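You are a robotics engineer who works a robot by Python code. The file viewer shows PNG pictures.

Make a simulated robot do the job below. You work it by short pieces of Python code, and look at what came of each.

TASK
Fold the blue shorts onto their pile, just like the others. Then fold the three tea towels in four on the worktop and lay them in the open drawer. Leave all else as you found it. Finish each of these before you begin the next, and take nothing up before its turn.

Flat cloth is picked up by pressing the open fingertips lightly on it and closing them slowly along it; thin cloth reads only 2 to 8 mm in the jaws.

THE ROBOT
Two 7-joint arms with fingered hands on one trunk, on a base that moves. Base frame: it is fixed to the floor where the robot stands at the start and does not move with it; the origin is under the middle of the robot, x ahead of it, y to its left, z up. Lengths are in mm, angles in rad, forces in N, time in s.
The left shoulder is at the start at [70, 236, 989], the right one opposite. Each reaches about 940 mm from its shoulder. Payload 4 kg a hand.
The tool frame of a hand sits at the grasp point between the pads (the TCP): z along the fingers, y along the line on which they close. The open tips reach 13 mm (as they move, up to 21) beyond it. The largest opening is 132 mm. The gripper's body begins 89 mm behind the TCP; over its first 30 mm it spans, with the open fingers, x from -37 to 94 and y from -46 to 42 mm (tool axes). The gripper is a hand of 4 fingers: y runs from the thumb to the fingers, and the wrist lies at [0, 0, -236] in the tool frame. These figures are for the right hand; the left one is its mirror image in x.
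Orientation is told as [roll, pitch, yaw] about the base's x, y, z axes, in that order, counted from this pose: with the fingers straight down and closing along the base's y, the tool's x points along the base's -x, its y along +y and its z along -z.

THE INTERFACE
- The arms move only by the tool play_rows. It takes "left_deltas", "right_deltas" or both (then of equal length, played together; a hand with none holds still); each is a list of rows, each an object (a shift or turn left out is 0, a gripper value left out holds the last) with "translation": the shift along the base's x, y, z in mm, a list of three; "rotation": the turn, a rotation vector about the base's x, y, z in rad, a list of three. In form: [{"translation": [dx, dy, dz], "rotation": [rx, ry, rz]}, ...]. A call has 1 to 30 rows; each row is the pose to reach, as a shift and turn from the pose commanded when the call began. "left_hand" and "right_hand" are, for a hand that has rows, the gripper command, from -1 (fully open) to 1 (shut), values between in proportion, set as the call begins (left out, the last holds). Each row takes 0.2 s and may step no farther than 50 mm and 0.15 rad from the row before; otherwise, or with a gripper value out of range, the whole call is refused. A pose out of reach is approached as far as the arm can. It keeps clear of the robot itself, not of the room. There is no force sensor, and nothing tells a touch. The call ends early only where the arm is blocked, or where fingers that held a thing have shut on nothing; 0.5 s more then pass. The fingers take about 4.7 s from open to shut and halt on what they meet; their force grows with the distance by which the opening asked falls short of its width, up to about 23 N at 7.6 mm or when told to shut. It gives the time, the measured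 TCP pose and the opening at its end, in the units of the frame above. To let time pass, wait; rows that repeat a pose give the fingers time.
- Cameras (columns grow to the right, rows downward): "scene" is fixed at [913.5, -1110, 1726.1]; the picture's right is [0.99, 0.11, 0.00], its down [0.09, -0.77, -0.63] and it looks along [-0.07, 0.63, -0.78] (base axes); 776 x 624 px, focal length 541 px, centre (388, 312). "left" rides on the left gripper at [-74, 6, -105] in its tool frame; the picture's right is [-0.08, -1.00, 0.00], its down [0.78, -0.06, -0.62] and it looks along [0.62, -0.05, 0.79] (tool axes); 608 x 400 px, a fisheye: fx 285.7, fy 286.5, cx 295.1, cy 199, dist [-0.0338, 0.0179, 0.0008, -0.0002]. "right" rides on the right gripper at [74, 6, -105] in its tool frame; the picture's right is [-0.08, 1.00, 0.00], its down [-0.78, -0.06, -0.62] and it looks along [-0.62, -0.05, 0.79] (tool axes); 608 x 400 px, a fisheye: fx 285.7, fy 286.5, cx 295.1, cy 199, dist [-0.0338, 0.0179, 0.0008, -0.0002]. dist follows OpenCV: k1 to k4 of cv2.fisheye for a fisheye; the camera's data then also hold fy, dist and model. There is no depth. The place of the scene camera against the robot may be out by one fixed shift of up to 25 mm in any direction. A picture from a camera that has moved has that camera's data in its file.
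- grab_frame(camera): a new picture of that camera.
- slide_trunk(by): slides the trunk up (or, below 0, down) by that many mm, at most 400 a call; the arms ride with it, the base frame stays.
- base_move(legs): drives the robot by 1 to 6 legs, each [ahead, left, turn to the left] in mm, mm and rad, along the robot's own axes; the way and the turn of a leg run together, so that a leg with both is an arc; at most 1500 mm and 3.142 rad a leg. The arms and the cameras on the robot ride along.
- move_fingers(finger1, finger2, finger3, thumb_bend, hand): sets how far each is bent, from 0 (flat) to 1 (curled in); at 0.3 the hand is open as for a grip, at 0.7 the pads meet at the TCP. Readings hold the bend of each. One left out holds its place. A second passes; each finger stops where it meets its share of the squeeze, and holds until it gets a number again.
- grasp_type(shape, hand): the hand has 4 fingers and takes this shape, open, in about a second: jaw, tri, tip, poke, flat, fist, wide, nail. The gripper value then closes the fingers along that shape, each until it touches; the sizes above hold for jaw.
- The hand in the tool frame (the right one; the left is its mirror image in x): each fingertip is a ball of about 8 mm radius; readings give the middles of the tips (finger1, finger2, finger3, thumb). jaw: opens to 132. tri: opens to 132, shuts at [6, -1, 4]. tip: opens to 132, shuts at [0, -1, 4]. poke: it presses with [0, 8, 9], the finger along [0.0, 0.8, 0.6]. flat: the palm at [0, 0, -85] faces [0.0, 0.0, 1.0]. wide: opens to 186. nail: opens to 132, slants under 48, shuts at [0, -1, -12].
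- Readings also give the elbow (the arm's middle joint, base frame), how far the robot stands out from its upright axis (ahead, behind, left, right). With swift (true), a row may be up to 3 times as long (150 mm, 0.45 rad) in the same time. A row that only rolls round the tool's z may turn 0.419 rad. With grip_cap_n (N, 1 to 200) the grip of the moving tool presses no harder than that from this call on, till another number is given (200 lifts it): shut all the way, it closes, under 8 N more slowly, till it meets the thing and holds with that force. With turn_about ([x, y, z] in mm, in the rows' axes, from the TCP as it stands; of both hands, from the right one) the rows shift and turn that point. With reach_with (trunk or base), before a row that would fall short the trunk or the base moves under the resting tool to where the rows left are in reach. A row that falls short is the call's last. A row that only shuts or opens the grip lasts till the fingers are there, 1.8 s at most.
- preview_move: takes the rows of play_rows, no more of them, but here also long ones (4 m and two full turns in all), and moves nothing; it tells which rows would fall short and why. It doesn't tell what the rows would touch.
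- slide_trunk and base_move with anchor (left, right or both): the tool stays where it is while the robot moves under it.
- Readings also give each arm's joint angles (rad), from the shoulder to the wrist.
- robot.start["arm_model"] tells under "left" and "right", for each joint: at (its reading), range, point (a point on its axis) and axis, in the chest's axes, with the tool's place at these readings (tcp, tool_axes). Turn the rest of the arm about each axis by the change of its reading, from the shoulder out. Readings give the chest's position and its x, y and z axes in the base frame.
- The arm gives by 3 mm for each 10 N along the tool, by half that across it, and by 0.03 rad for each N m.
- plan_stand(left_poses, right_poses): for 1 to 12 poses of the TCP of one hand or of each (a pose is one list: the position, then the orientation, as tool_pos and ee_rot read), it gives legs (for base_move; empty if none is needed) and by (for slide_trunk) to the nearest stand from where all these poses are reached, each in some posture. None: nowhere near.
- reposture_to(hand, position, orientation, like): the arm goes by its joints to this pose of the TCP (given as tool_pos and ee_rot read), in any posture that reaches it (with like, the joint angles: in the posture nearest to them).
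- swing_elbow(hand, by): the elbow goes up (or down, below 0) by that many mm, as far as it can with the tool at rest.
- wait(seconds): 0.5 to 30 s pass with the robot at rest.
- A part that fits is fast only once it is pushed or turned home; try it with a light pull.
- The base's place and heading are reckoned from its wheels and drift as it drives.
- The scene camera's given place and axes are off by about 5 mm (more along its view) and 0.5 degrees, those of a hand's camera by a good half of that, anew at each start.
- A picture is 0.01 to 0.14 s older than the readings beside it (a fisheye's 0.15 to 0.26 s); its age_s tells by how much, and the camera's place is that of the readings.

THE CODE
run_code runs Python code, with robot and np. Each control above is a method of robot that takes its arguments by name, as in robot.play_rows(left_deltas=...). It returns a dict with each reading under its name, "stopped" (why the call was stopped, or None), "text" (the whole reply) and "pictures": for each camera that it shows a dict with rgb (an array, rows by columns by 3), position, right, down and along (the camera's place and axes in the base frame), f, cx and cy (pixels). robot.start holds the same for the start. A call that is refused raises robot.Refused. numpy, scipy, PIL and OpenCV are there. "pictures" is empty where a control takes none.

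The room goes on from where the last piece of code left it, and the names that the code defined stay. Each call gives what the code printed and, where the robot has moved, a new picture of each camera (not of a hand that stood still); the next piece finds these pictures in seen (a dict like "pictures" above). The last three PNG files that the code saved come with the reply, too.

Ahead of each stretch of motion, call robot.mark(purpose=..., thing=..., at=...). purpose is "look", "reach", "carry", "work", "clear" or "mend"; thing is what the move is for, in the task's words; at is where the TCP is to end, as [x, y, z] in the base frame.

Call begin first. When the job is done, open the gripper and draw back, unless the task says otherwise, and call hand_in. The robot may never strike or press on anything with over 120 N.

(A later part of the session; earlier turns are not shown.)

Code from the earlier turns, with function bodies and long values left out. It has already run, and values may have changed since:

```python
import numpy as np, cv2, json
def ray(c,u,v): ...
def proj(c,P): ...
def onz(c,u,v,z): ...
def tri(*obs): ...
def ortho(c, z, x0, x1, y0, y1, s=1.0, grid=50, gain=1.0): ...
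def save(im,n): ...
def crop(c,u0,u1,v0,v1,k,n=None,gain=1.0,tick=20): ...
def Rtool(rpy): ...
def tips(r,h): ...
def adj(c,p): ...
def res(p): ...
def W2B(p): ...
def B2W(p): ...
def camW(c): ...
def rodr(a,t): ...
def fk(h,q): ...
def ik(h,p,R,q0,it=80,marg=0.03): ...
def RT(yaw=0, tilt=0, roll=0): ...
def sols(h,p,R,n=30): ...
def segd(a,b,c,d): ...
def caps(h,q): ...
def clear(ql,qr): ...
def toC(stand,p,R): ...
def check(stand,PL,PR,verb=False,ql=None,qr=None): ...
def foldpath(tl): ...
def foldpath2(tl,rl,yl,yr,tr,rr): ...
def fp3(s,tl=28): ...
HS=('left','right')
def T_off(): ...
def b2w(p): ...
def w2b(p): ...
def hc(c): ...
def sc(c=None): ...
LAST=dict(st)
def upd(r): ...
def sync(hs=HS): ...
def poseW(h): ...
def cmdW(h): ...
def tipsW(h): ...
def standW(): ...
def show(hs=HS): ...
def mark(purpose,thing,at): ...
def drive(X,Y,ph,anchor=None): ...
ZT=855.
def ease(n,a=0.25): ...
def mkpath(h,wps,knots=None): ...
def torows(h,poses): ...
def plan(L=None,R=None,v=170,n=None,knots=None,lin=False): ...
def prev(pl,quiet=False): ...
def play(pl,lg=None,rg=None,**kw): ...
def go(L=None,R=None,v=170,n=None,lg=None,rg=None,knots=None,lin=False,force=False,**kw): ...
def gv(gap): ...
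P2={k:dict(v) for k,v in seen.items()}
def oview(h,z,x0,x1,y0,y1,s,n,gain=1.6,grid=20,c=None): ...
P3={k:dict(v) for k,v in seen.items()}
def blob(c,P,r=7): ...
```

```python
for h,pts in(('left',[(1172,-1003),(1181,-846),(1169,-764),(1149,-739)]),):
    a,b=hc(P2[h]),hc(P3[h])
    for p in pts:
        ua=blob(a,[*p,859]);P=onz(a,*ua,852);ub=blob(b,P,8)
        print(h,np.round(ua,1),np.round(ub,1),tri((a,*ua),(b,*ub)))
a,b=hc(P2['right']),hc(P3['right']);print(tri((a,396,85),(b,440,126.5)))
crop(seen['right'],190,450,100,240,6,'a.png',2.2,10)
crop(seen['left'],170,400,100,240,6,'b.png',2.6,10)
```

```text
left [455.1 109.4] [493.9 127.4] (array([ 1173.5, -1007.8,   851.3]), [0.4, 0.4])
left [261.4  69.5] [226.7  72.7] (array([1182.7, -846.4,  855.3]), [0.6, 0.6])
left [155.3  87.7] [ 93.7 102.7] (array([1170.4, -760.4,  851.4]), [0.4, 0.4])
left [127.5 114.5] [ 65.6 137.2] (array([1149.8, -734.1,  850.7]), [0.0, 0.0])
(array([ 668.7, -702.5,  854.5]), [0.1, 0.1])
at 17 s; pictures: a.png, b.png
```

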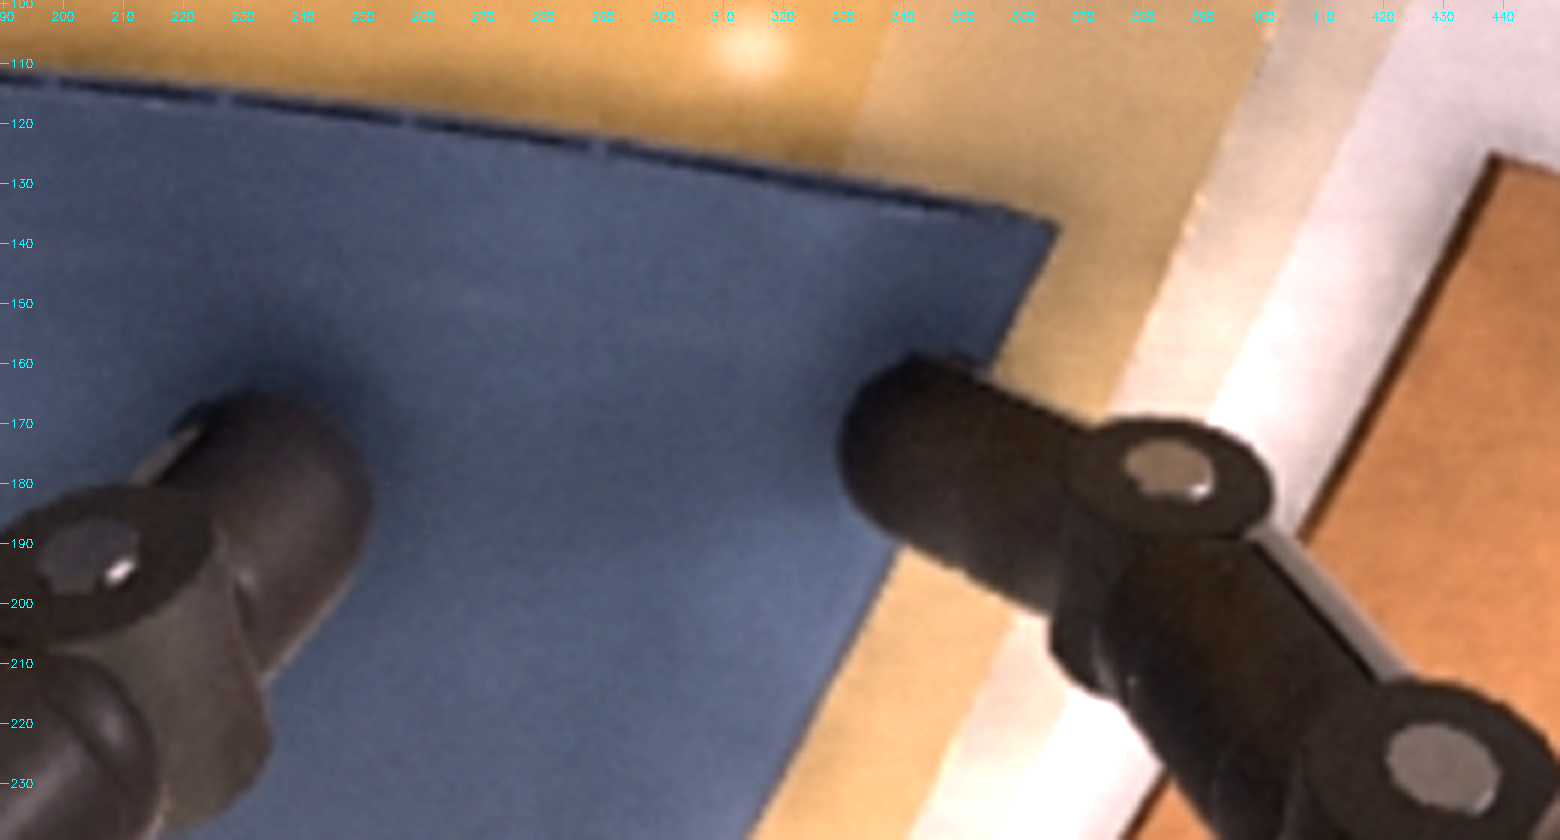

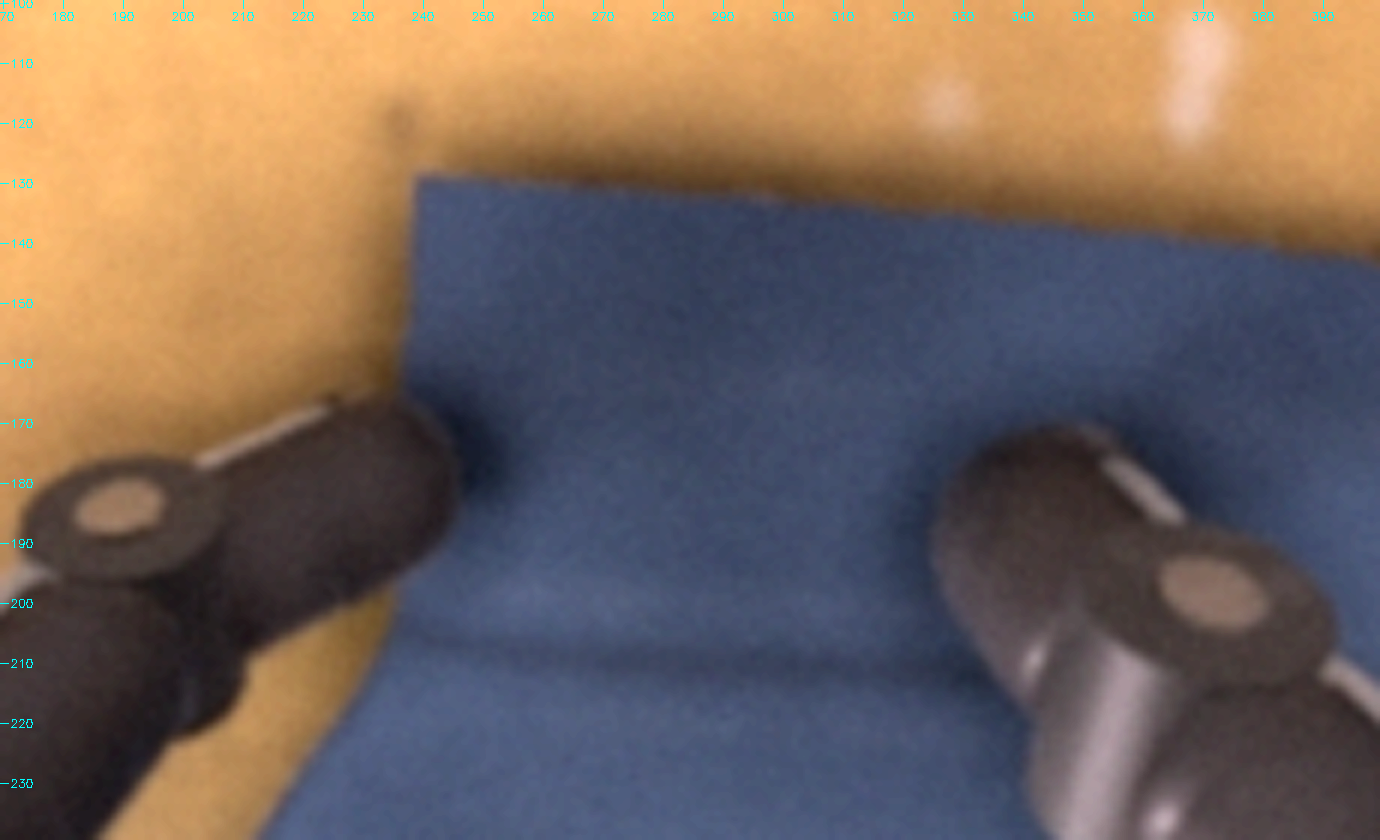

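```python
ZT=851.
r=go([[1133,-891,863]],[[706.5,-771,863]],n=3)
show()
for h in HS: print(LAST[h+'_fingertips'],LAST[h+'_bend'],tipsW(h).round(1))
```

```text
left W [1131.4 -889.3  868.7] cmd [1133. -891.  863.] z [ 0.4  -0.   -0.92] y [-0.  1. -0.] gap 37.0 q [ 1.66  0.32 -2.16  1.02 -0.98 -0.04 -1.89]
right W [ 705.3 -769.3  868.9] cmd [ 706.5 -771.   863. ] z [ 0.11  0.03 -0.99] y [-0.26  0.97 -0.  ] gap 39.2 q [ 1.74 -0.33 -1.92  1.78 -1.12 -0.04  1.37]
stand [ 346.5 -774.9  -26.7 1254.6] t 18.0
[[-23.2, 101.8, -11.1], [-0.6, 26.6, 5.1], [23.2, 98.9, -9.3], [0.5, -26.4, 3.2]] [0.01, 0.58, 0.04, 0.59] [[1148.1 -787.4  887.7]
 [1133.9 -862.7  864.2]
 [1106.2 -790.5  867.7]
 [1132.3 -915.7  865.7]]
[[23.1, 101.3, -12.9], [-0.4, 26.9, 5.3], [-23.0, 102.4, -12.6], [-0.6, -28.1, 2.6]] [0.02, 0.58, 0.02, 0.58] [[ 655.3 -677.9  879.1]
 [ 699.2 -743.1  863.7]
 [ 699.3 -664.8  884. ]
 [ 713.4 -796.2  866.4]]
at 18 s; pictures: scene, left
```

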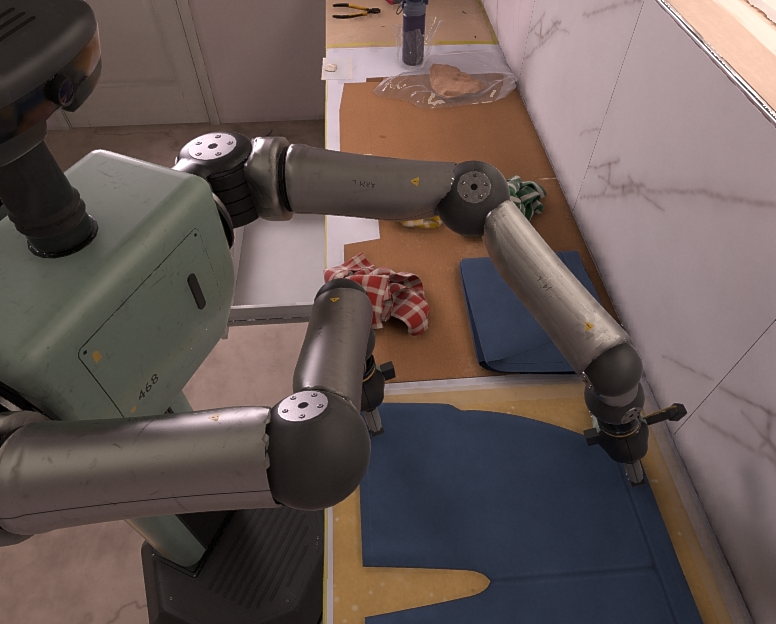

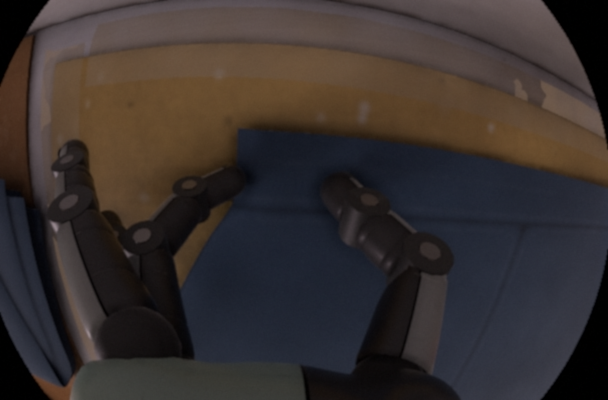

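```python
mark('work','blue shorts',[1133,-905,866])
r=go([[1133,-896,865.5],[1133,-906,865.5]],[[707.5,-775,865.5],[710,-786,865.5]],n=9,lin=True,lg=1,rg=1)
show()
for h in HS: print(LAST[h+'_fingertips'],LAST[h+'_bend'],tipsW(h).round(1))
```

```text
left W [1131.2 -904.2  869.9] cmd [1133.  -906.   865.5] z [ 0.39  0.   -0.92] y [-0.  1.  0.] gap 0.8 q [ 1.64  0.27 -2.16  0.96 -0.99 -0.01 -1.89]
right W [ 709.9 -784.5  869.7] cmd [ 710.  -786.   865.5] z [ 0.11  0.03 -0.99] y [-0.26  0.97  0.  ] gap 1.6 q [ 1.74 -0.29 -1.93  1.8  -1.11 -0.04  1.35]
stand [ 346.5 -774.9  -26.7 1254.9] t 20.3
[[-23.1, 95.6, -6.0], [-0.3, 9.3, 6.2], [23.1, 93.1, -4.3], [0.1, -11.0, 2.7]] [0.09, 0.69, 0.11, 0.69] [[1149.8 -808.6  884.7]
 [1133.9 -894.9  864.3]
 [1108.  -811.2  864.9]
 [1132.2 -915.2  867.4]]
[[23.1, 101.3, -12.9], [-0.1, 6.2, 5.7], [-23.0, 102.4, -12.6], [-0.3, -13.4, 2.8]] [0.02, 0.71, 0.02, 0.67] [[ 660.1 -693.   880.4]
 [ 709.  -778.3  864.1]
 [ 704.1 -680.1  885.2]
 [ 714.  -797.2  866.9]]
at 21 s; pictures: scene, right, left
```

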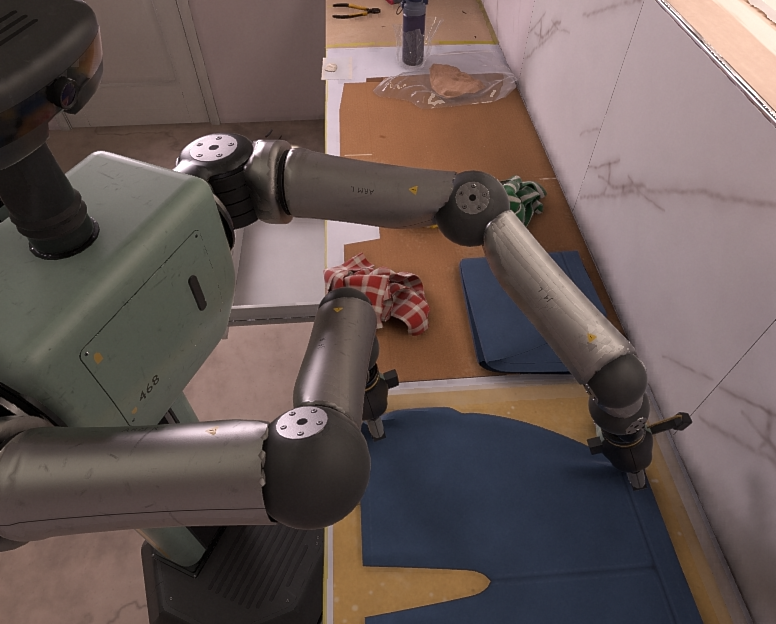

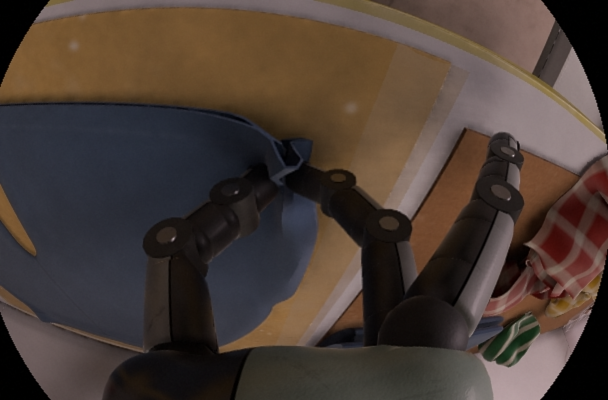

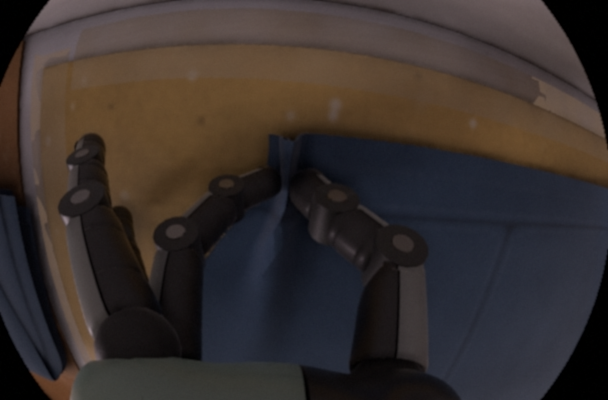

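```python
crop(seen['right'],190,400,90,260,6,'a.png',2.2,10)
crop(seen['left'],190,400,100,270,6,'b.png',2.6,10)
```

```text
at 21 s; pictures: a.png, b.png
```

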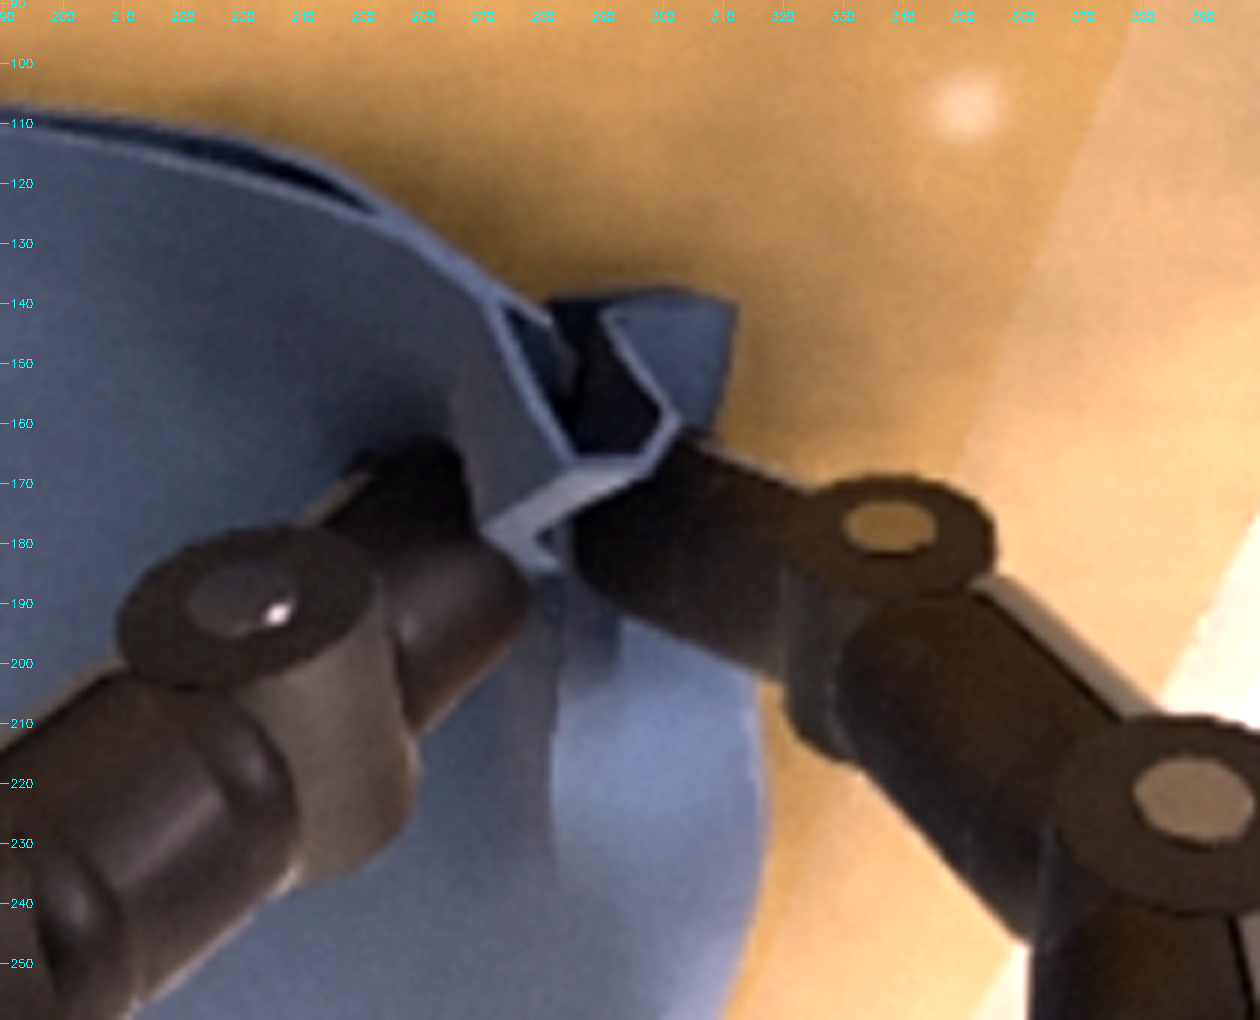

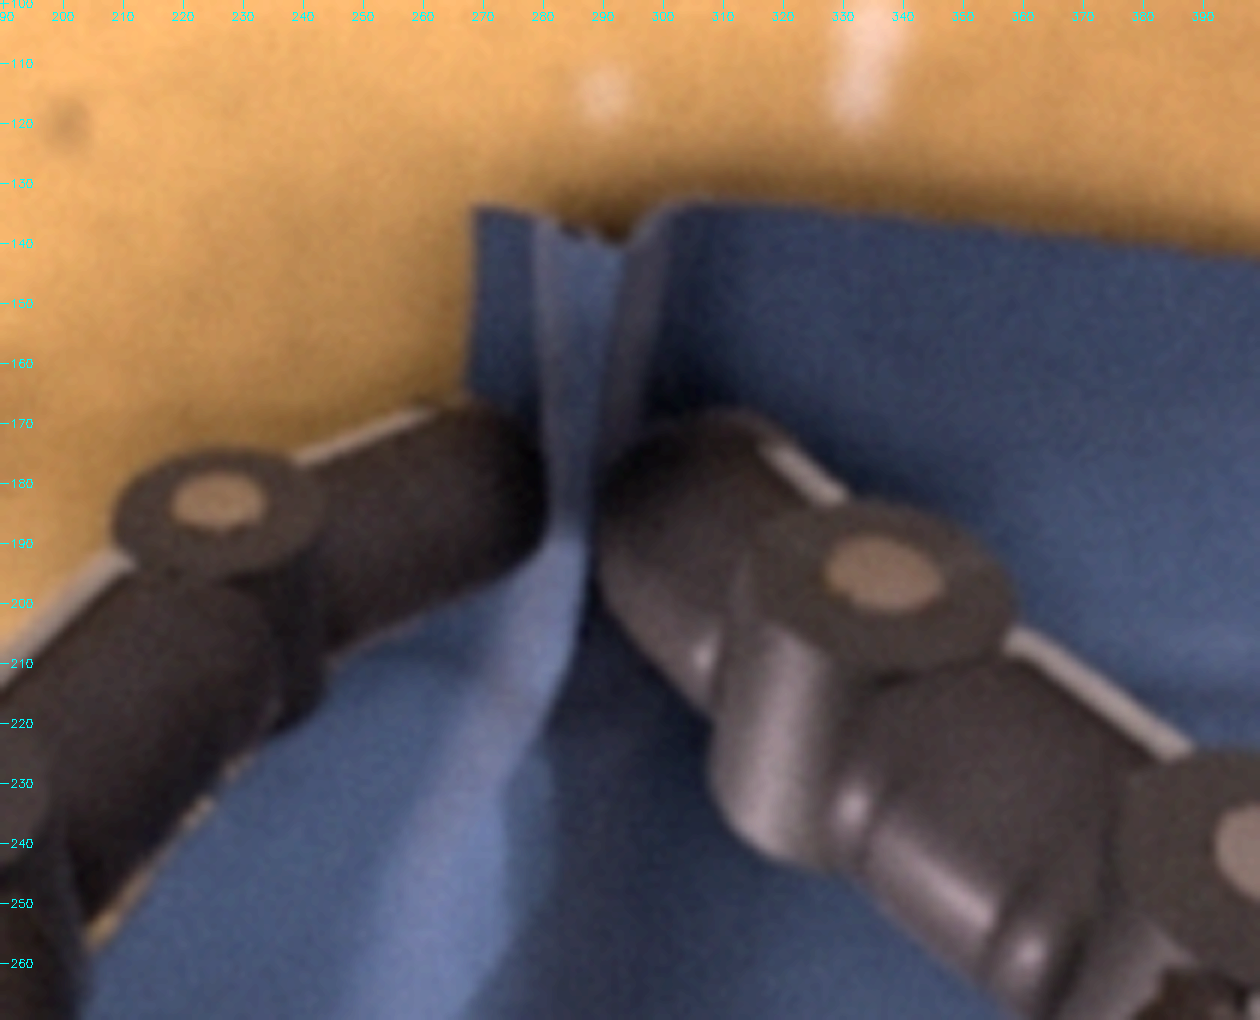

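```python
for tl,rl in((30,0),(35,10),(40,20)):
    print(ik('left',*toC((346,-1015,-26.7,1255),[1133,-1205,880],RT(0,tl,rl)),LAST['left_joint angles']))
mark('work','blue shorts',[1133,-1200,880])
r=go([([1133,-912,895],RT(0,25)),([1133,-942,932],RT(0,32,4))],[([710,-808,935],RT(13,5)),([710,-885,1025],RT(8,2,5))],v=120,knots=[.42,1])
show()
```

```text
(array([ 1.60049092,  0.09044609, -2.17936189,  0.79095654, -0.9790922 ,
       -0.06423241, -1.85717678]), np.float64(0.014372522802005268))
(array([ 1.5483798 , -0.07663608, -2.27977139,  0.59841852, -1.07753124,
       -0.07812565, -1.90709992]), np.float64(0.2513394070410756))
(array([ 1.39098959, -0.29905127, -2.53563   ,  0.20715243, -1.13658621,
        0.05018417, -2.02177293]), np.float64(2.0375005690277))
left W [1131.4 -941.5  933.8] cmd [1133. -942.  932.] z [ 0.53  0.06 -0.85] y [-0.    1.    0.07] gap 0.5 q [ 1.73  0.17 -2.16  1.   -1.1  -0.13 -1.81]
right W [ 709.3 -884.3 1026.5] cmd [ 710. -885. 1025.] z [ 0.03  0.09 -1.  ] y [-0.14  0.99  0.09] gap 1.9 q [ 2.01  0.12 -1.73  2.02 -1.18  0.32  1.34]
stand [ 346.5 -775.   -26.7 1257.8] t 23.2
at 24 s; pictures: scene, right, left
```

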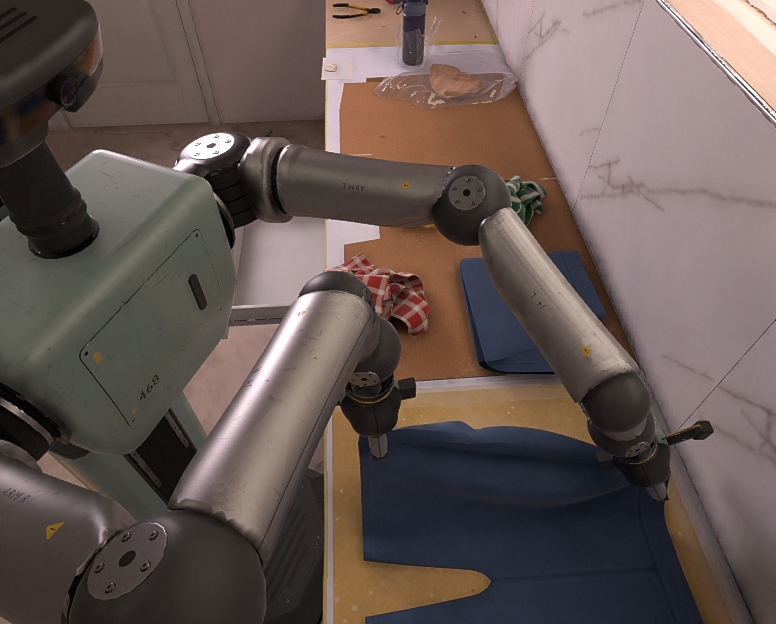

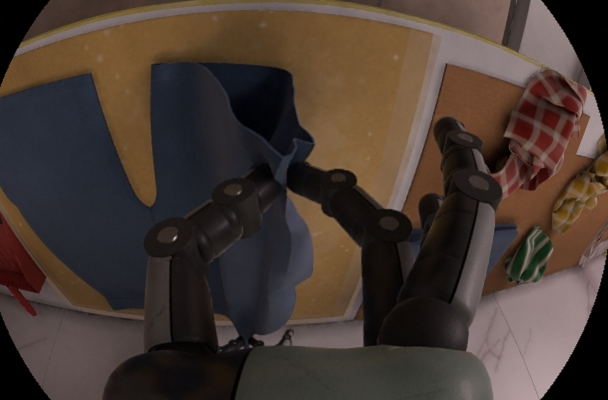

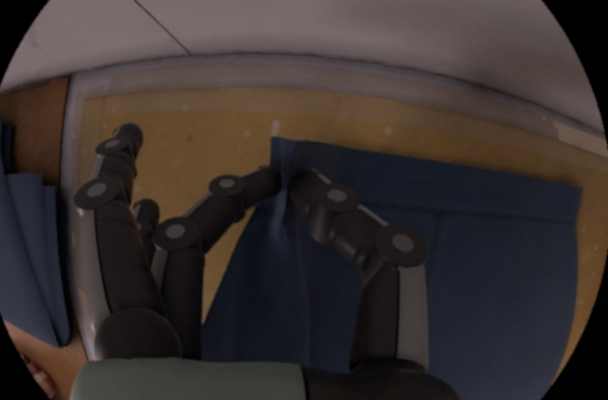

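```python
print(LAST['left_bend'],LAST['left_fingertips'])
r=drive(344,-1012,-26.7);show()
print(LAST['left_bend'],LAST['left_fingertips'])
```

```text
[0.26, 0.69, 0.27, 0.69] [[-23.1, 77.7, 4.4], [-0.3, 9.3, 6.2], [23.0, 77.6, 3.7], [0.1, -11.0, 2.7]]
left W [ 1132.1 -1179.3   933.4] cmd [ 1132.1 -1179.3   933.4] z [ 0.53  0.06 -0.85] y [0.   1.   0.07] gap 0.5 q [ 1.73  0.17 -2.17  1.   -1.1  -0.13 -1.81]
right W [  710.2 -1121.7  1025.6] cmd [  710.2 -1121.7  1025.6] z [ 0.03  0.09 -1.  ] y [-0.14  0.99  0.09] gap 1.9 q [ 2.01  0.12 -1.73  2.02 -1.18  0.32  1.34]
stand [  342.6 -1012.3   -26.7  1257.9] t 25.8
[0.26, 0.69, 0.27, 0.69] [[-23.1, 77.7, 4.4], [-0.3, 9.3, 6.2], [23.0, 77.6, 3.7], [0.1, -11.0, 2.7]]
at 26 s; pictures: scene, right, left
```

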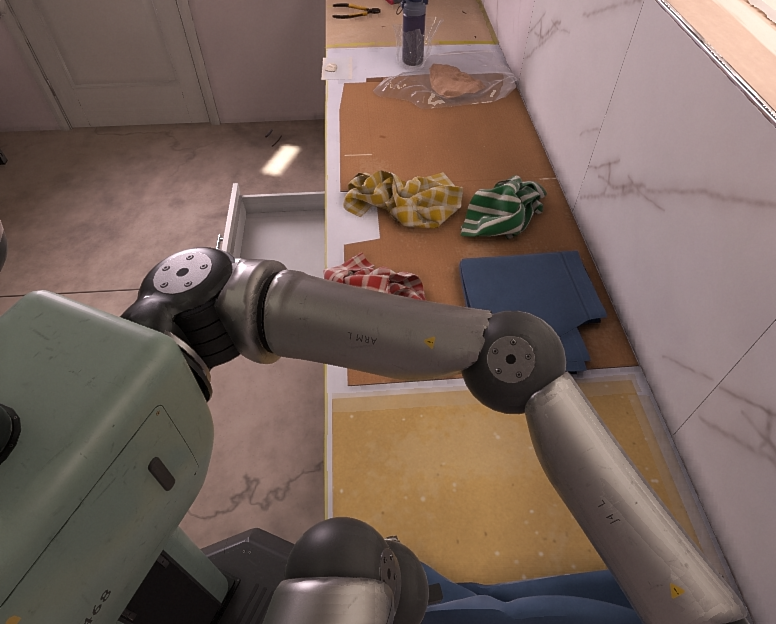

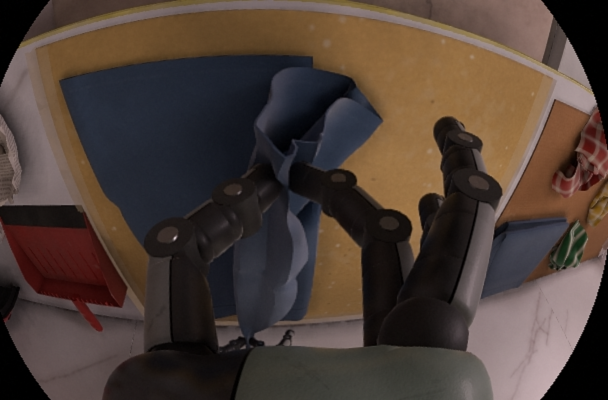

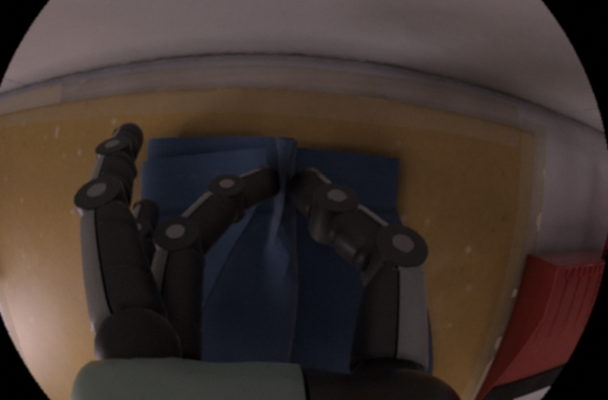

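```python
oview('left',ZT+6,980,1240,-1420,-950,3,'a.png',2.2)
oview('right',ZT+4,620,1240,-1480,-900,2,'b.png',1.8,grid=50)
```

```text
at 26 s; pictures: a.png, b.png
```

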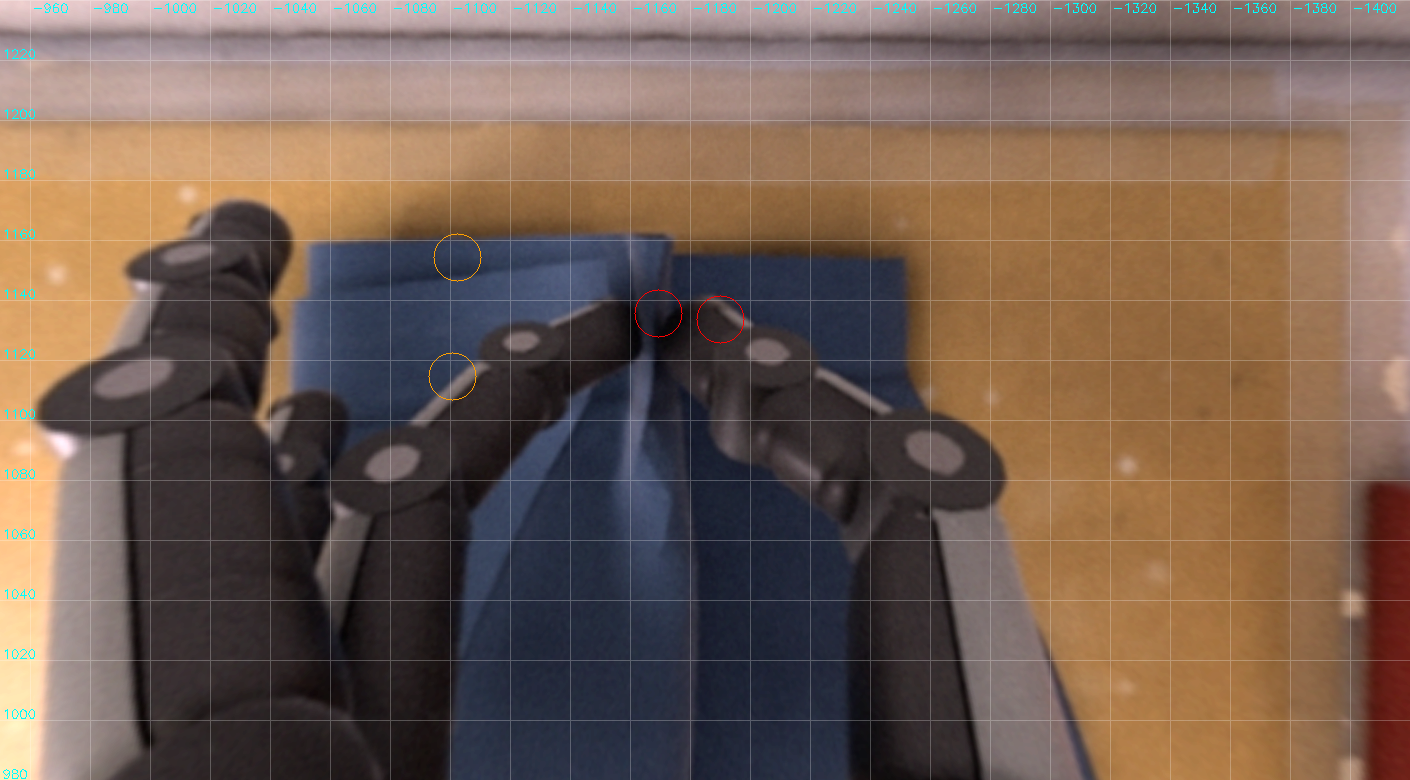

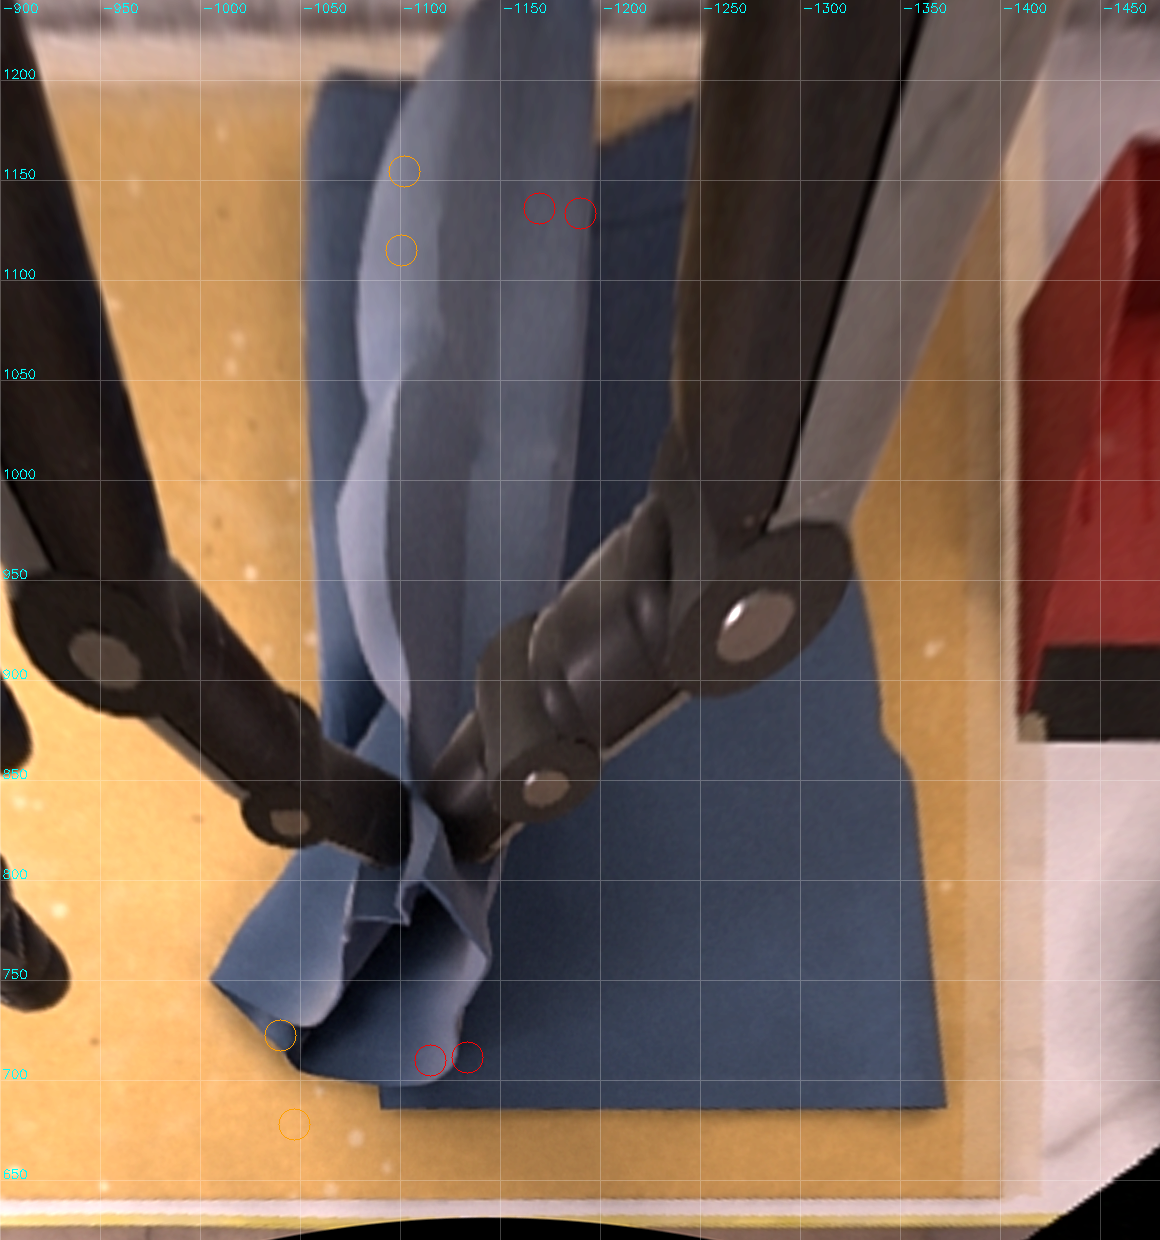

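```python
mark('work','blue shorts',[708,-1318,885])
r=go([([1133,-1184,928],RT(0,33,6)),([1133,-1194,910],RT(0,34,9)),([1133,-1203,888],RT(0,35,12))],
     [([708,-1215,1040],RT(4,0,15)),([707,-1285,975],RT(-2,0,28)),([707,-1320,900],RT(-8,0,38))],v=130,knots=[.36,.7,1])
show()
```

```text
left W [ 1132.4 -1203.8   887.5] cmd [ 1133. -1203.   888.] z [ 0.57  0.17 -0.8 ] y [-0.01  0.98  0.21] gap 0.5 q [ 1.54 -0.06 -2.15  0.6  -1.15 -0.19 -1.98]
right W [  706.3 -1320.6   899.7] cmd [  707. -1320.   900.] z [ 0.08  0.61 -0.79] y [0.11 0.78 0.62] gap 1.4 q [ 1.6   0.87 -1.93  1.84 -0.82  0.45  0.71]
stand [  342.6 -1012.3   -26.7  1257.8] t 30.2
at 30 s; pictures: scene, right, left
```

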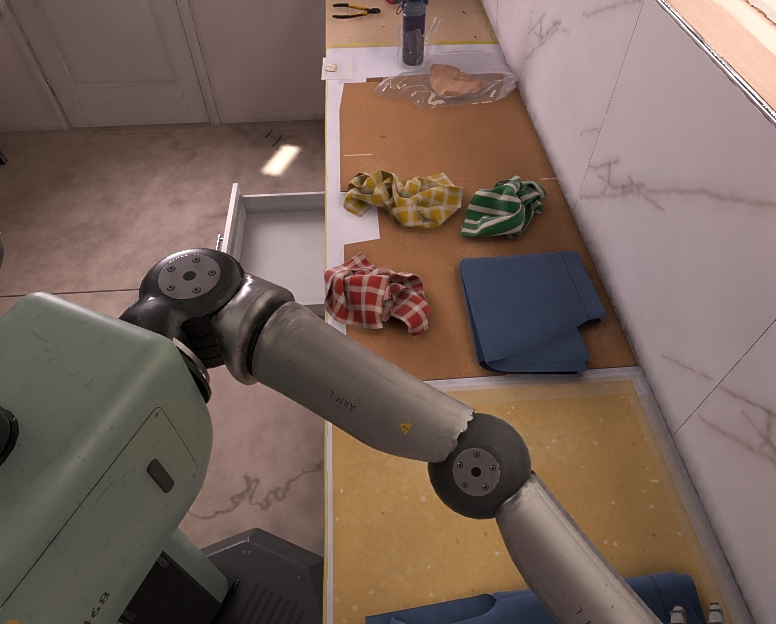

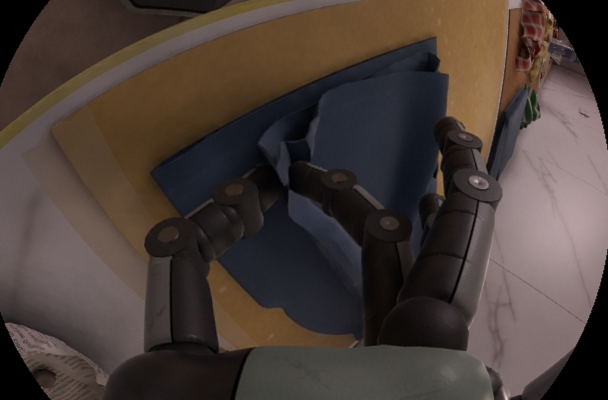

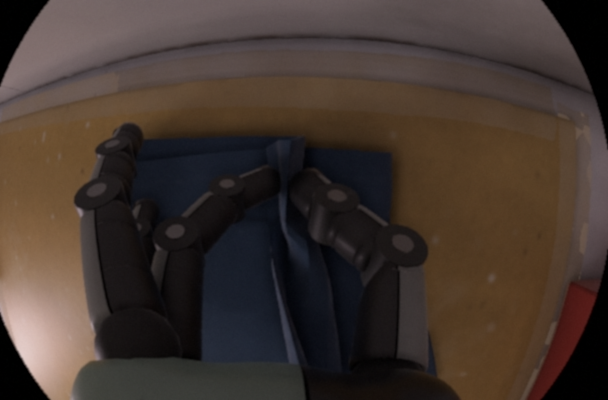

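```python
oview('left',ZT+10,940,1240,-1420,-980,3,'a.png',2.4)
oview('right',ZT+6,620,1100,-1480,-950,2.5,'b.png',2,grid=50)
crop(seen['right'],130,470,20,350,4,'c.png',2.4,20)
```

```text
at 30 s; pictures: a.png, b.png, c.png
```

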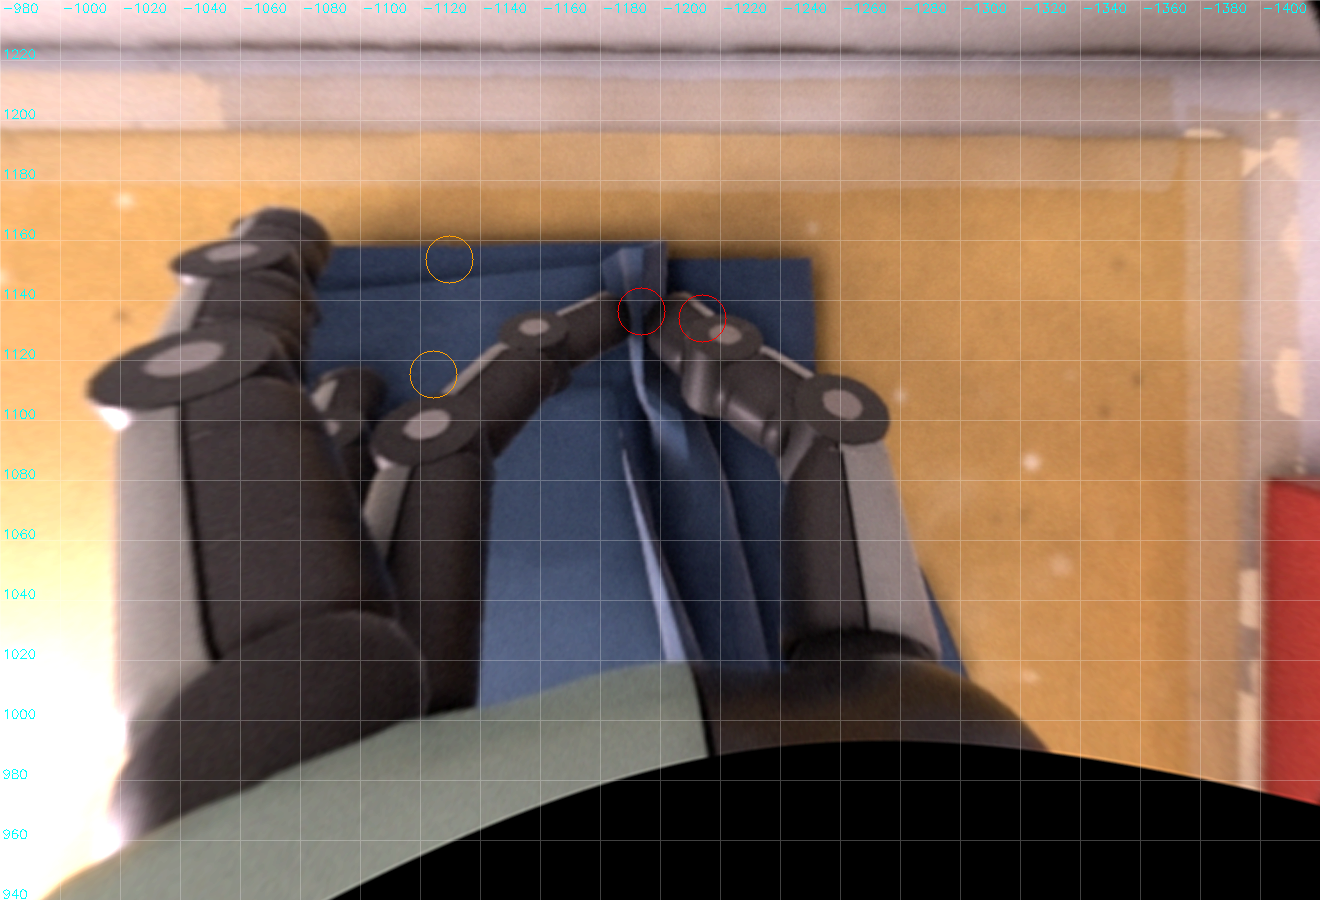

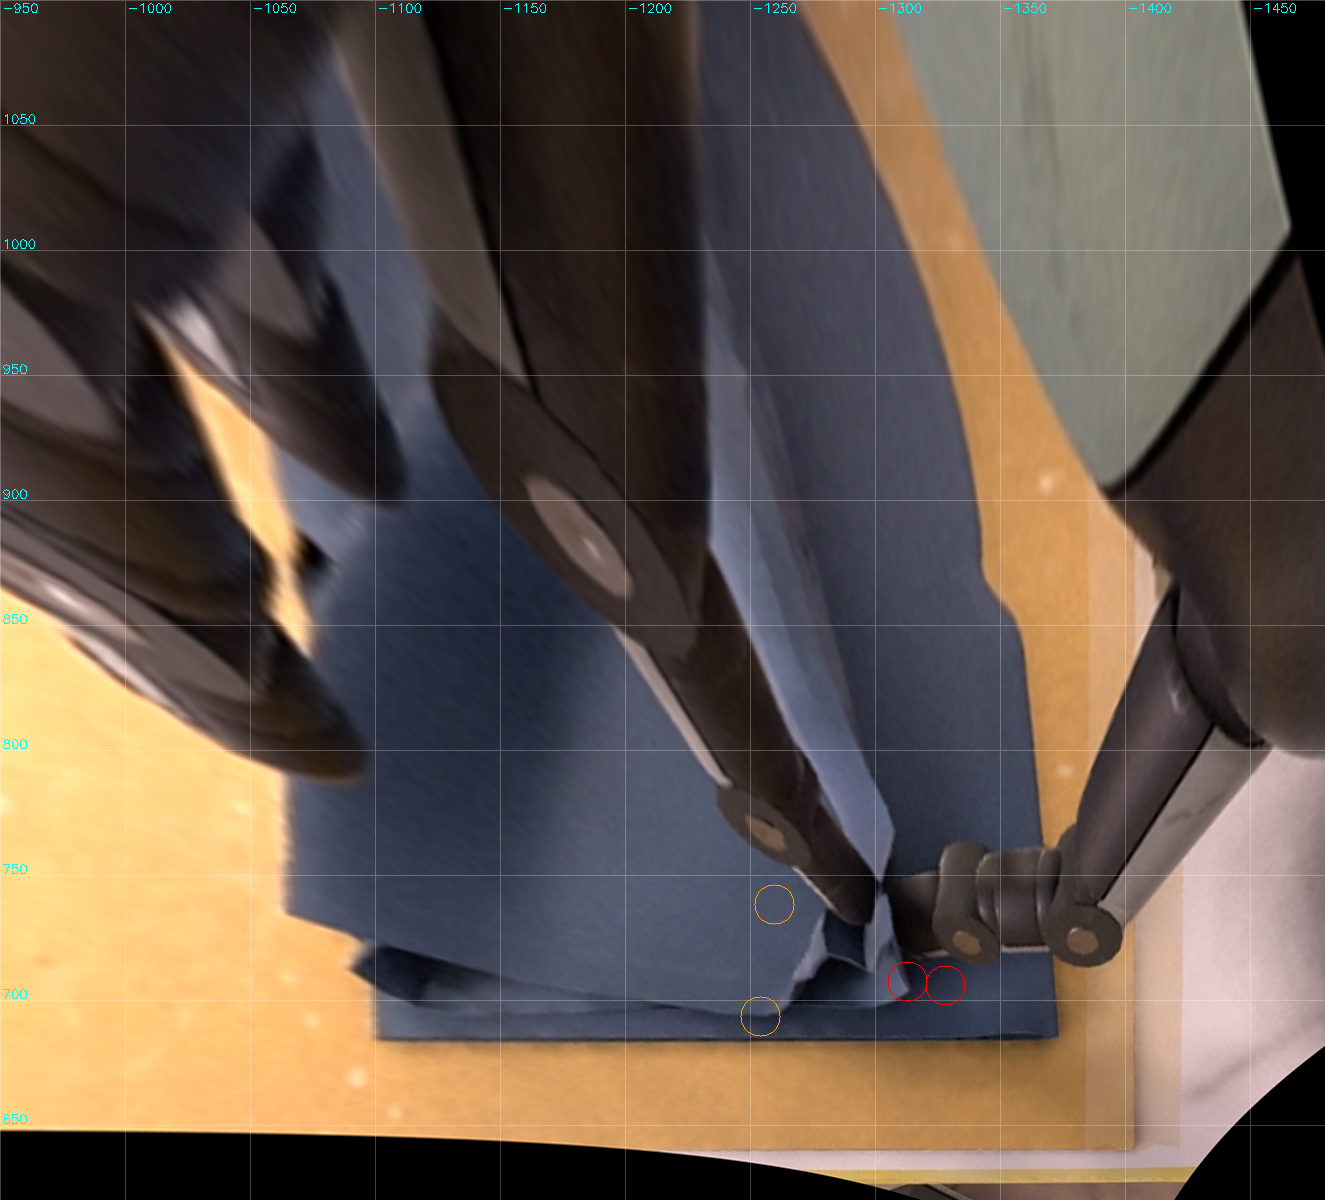

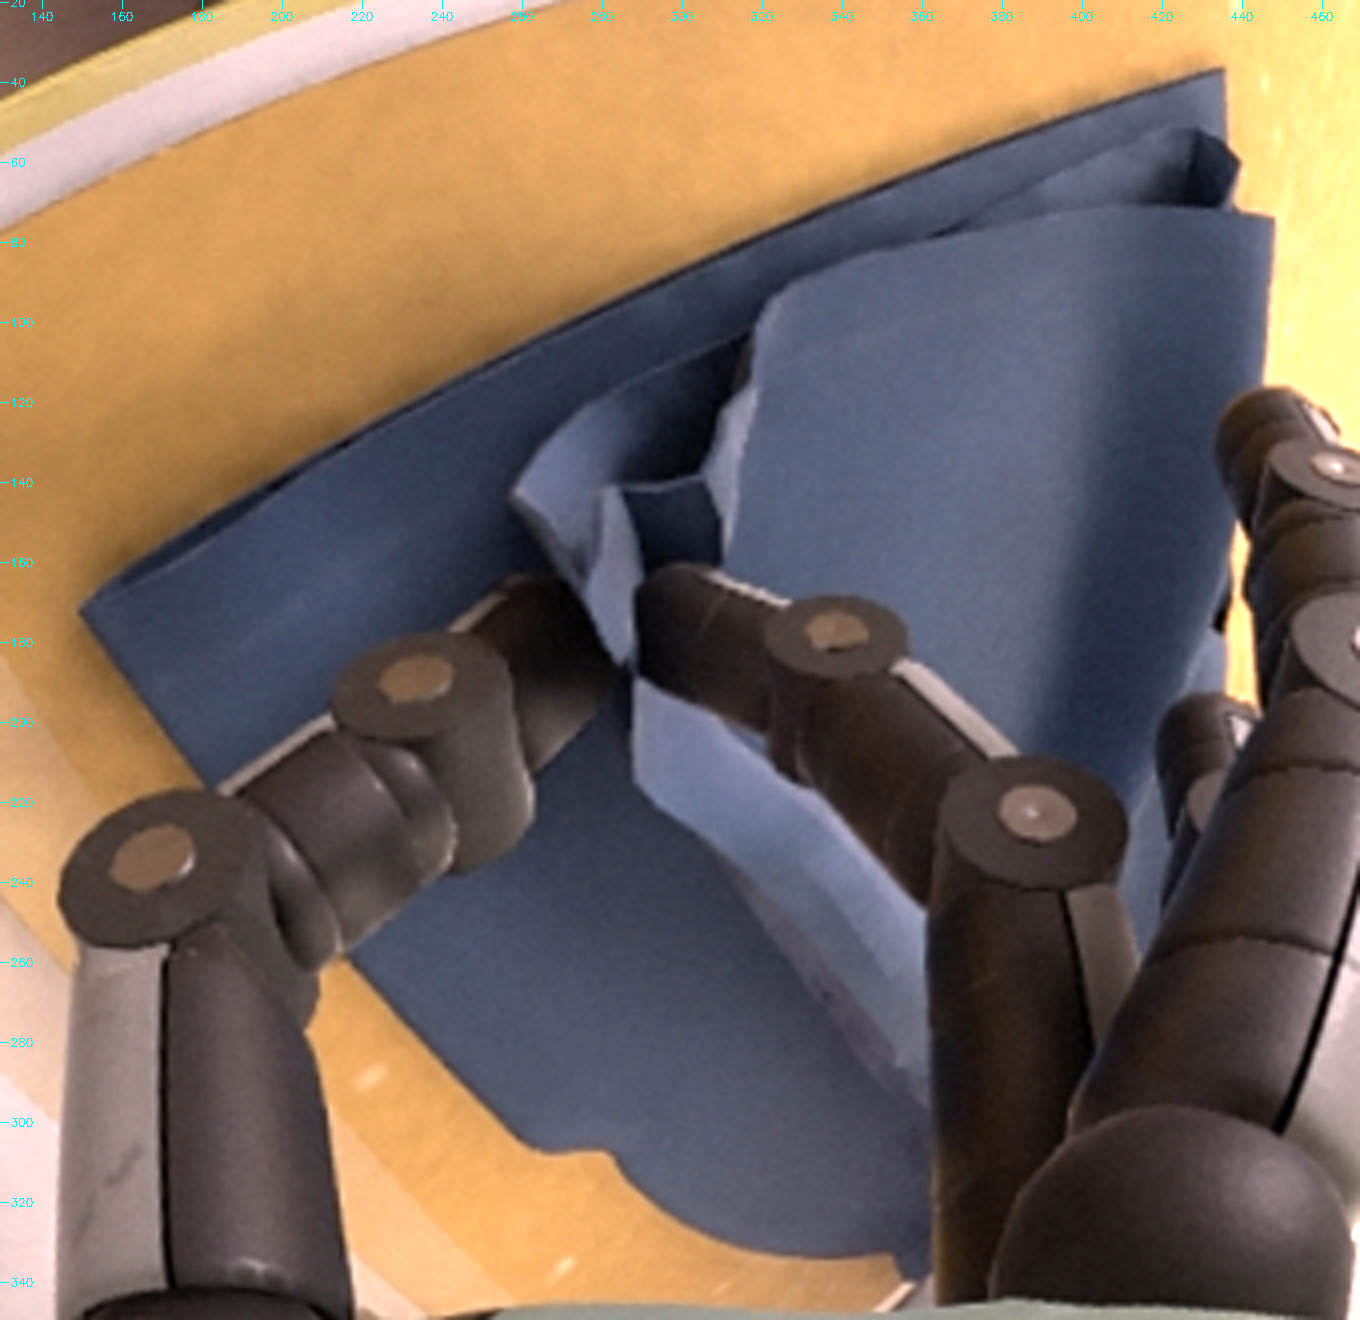

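```python
r=go([([1133,-1209,879],RT(0,35,12))],[([706,-1332,884],RT(-8,0,38))],n=4)
mark('clear','blue shorts',[706,-1375,930])
r=go([[1133,-1212,879],[1131,-1226,882]],[[706,-1336,885],[706,-1352,888]],n=7,lg=gv(32),rg=gv(32),lin=True,knots=[.55,1])
show()
```

```text
left W [ 1132.3 -1227.9   882. ] cmd [ 1131. -1226.   882.] z [ 0.58  0.17 -0.8 ] y [0.   0.98 0.21] gap 32.4 q [ 1.46 -0.26 -2.48  0.29 -1.09  0.14 -1.94]
right W [  705.7 -1350.4   887.7] cmd [  706. -1352.   888.] z [ 0.08  0.61 -0.79] y [0.11 0.78 0.62] gap 32.1 q [ 1.59  0.88 -1.95  1.77 -0.84  0.5   0.63]
stand [  342.7 -1012.2   -26.7  1258. ] t 35.1
at 35 s; pictures: scene, right, left
```

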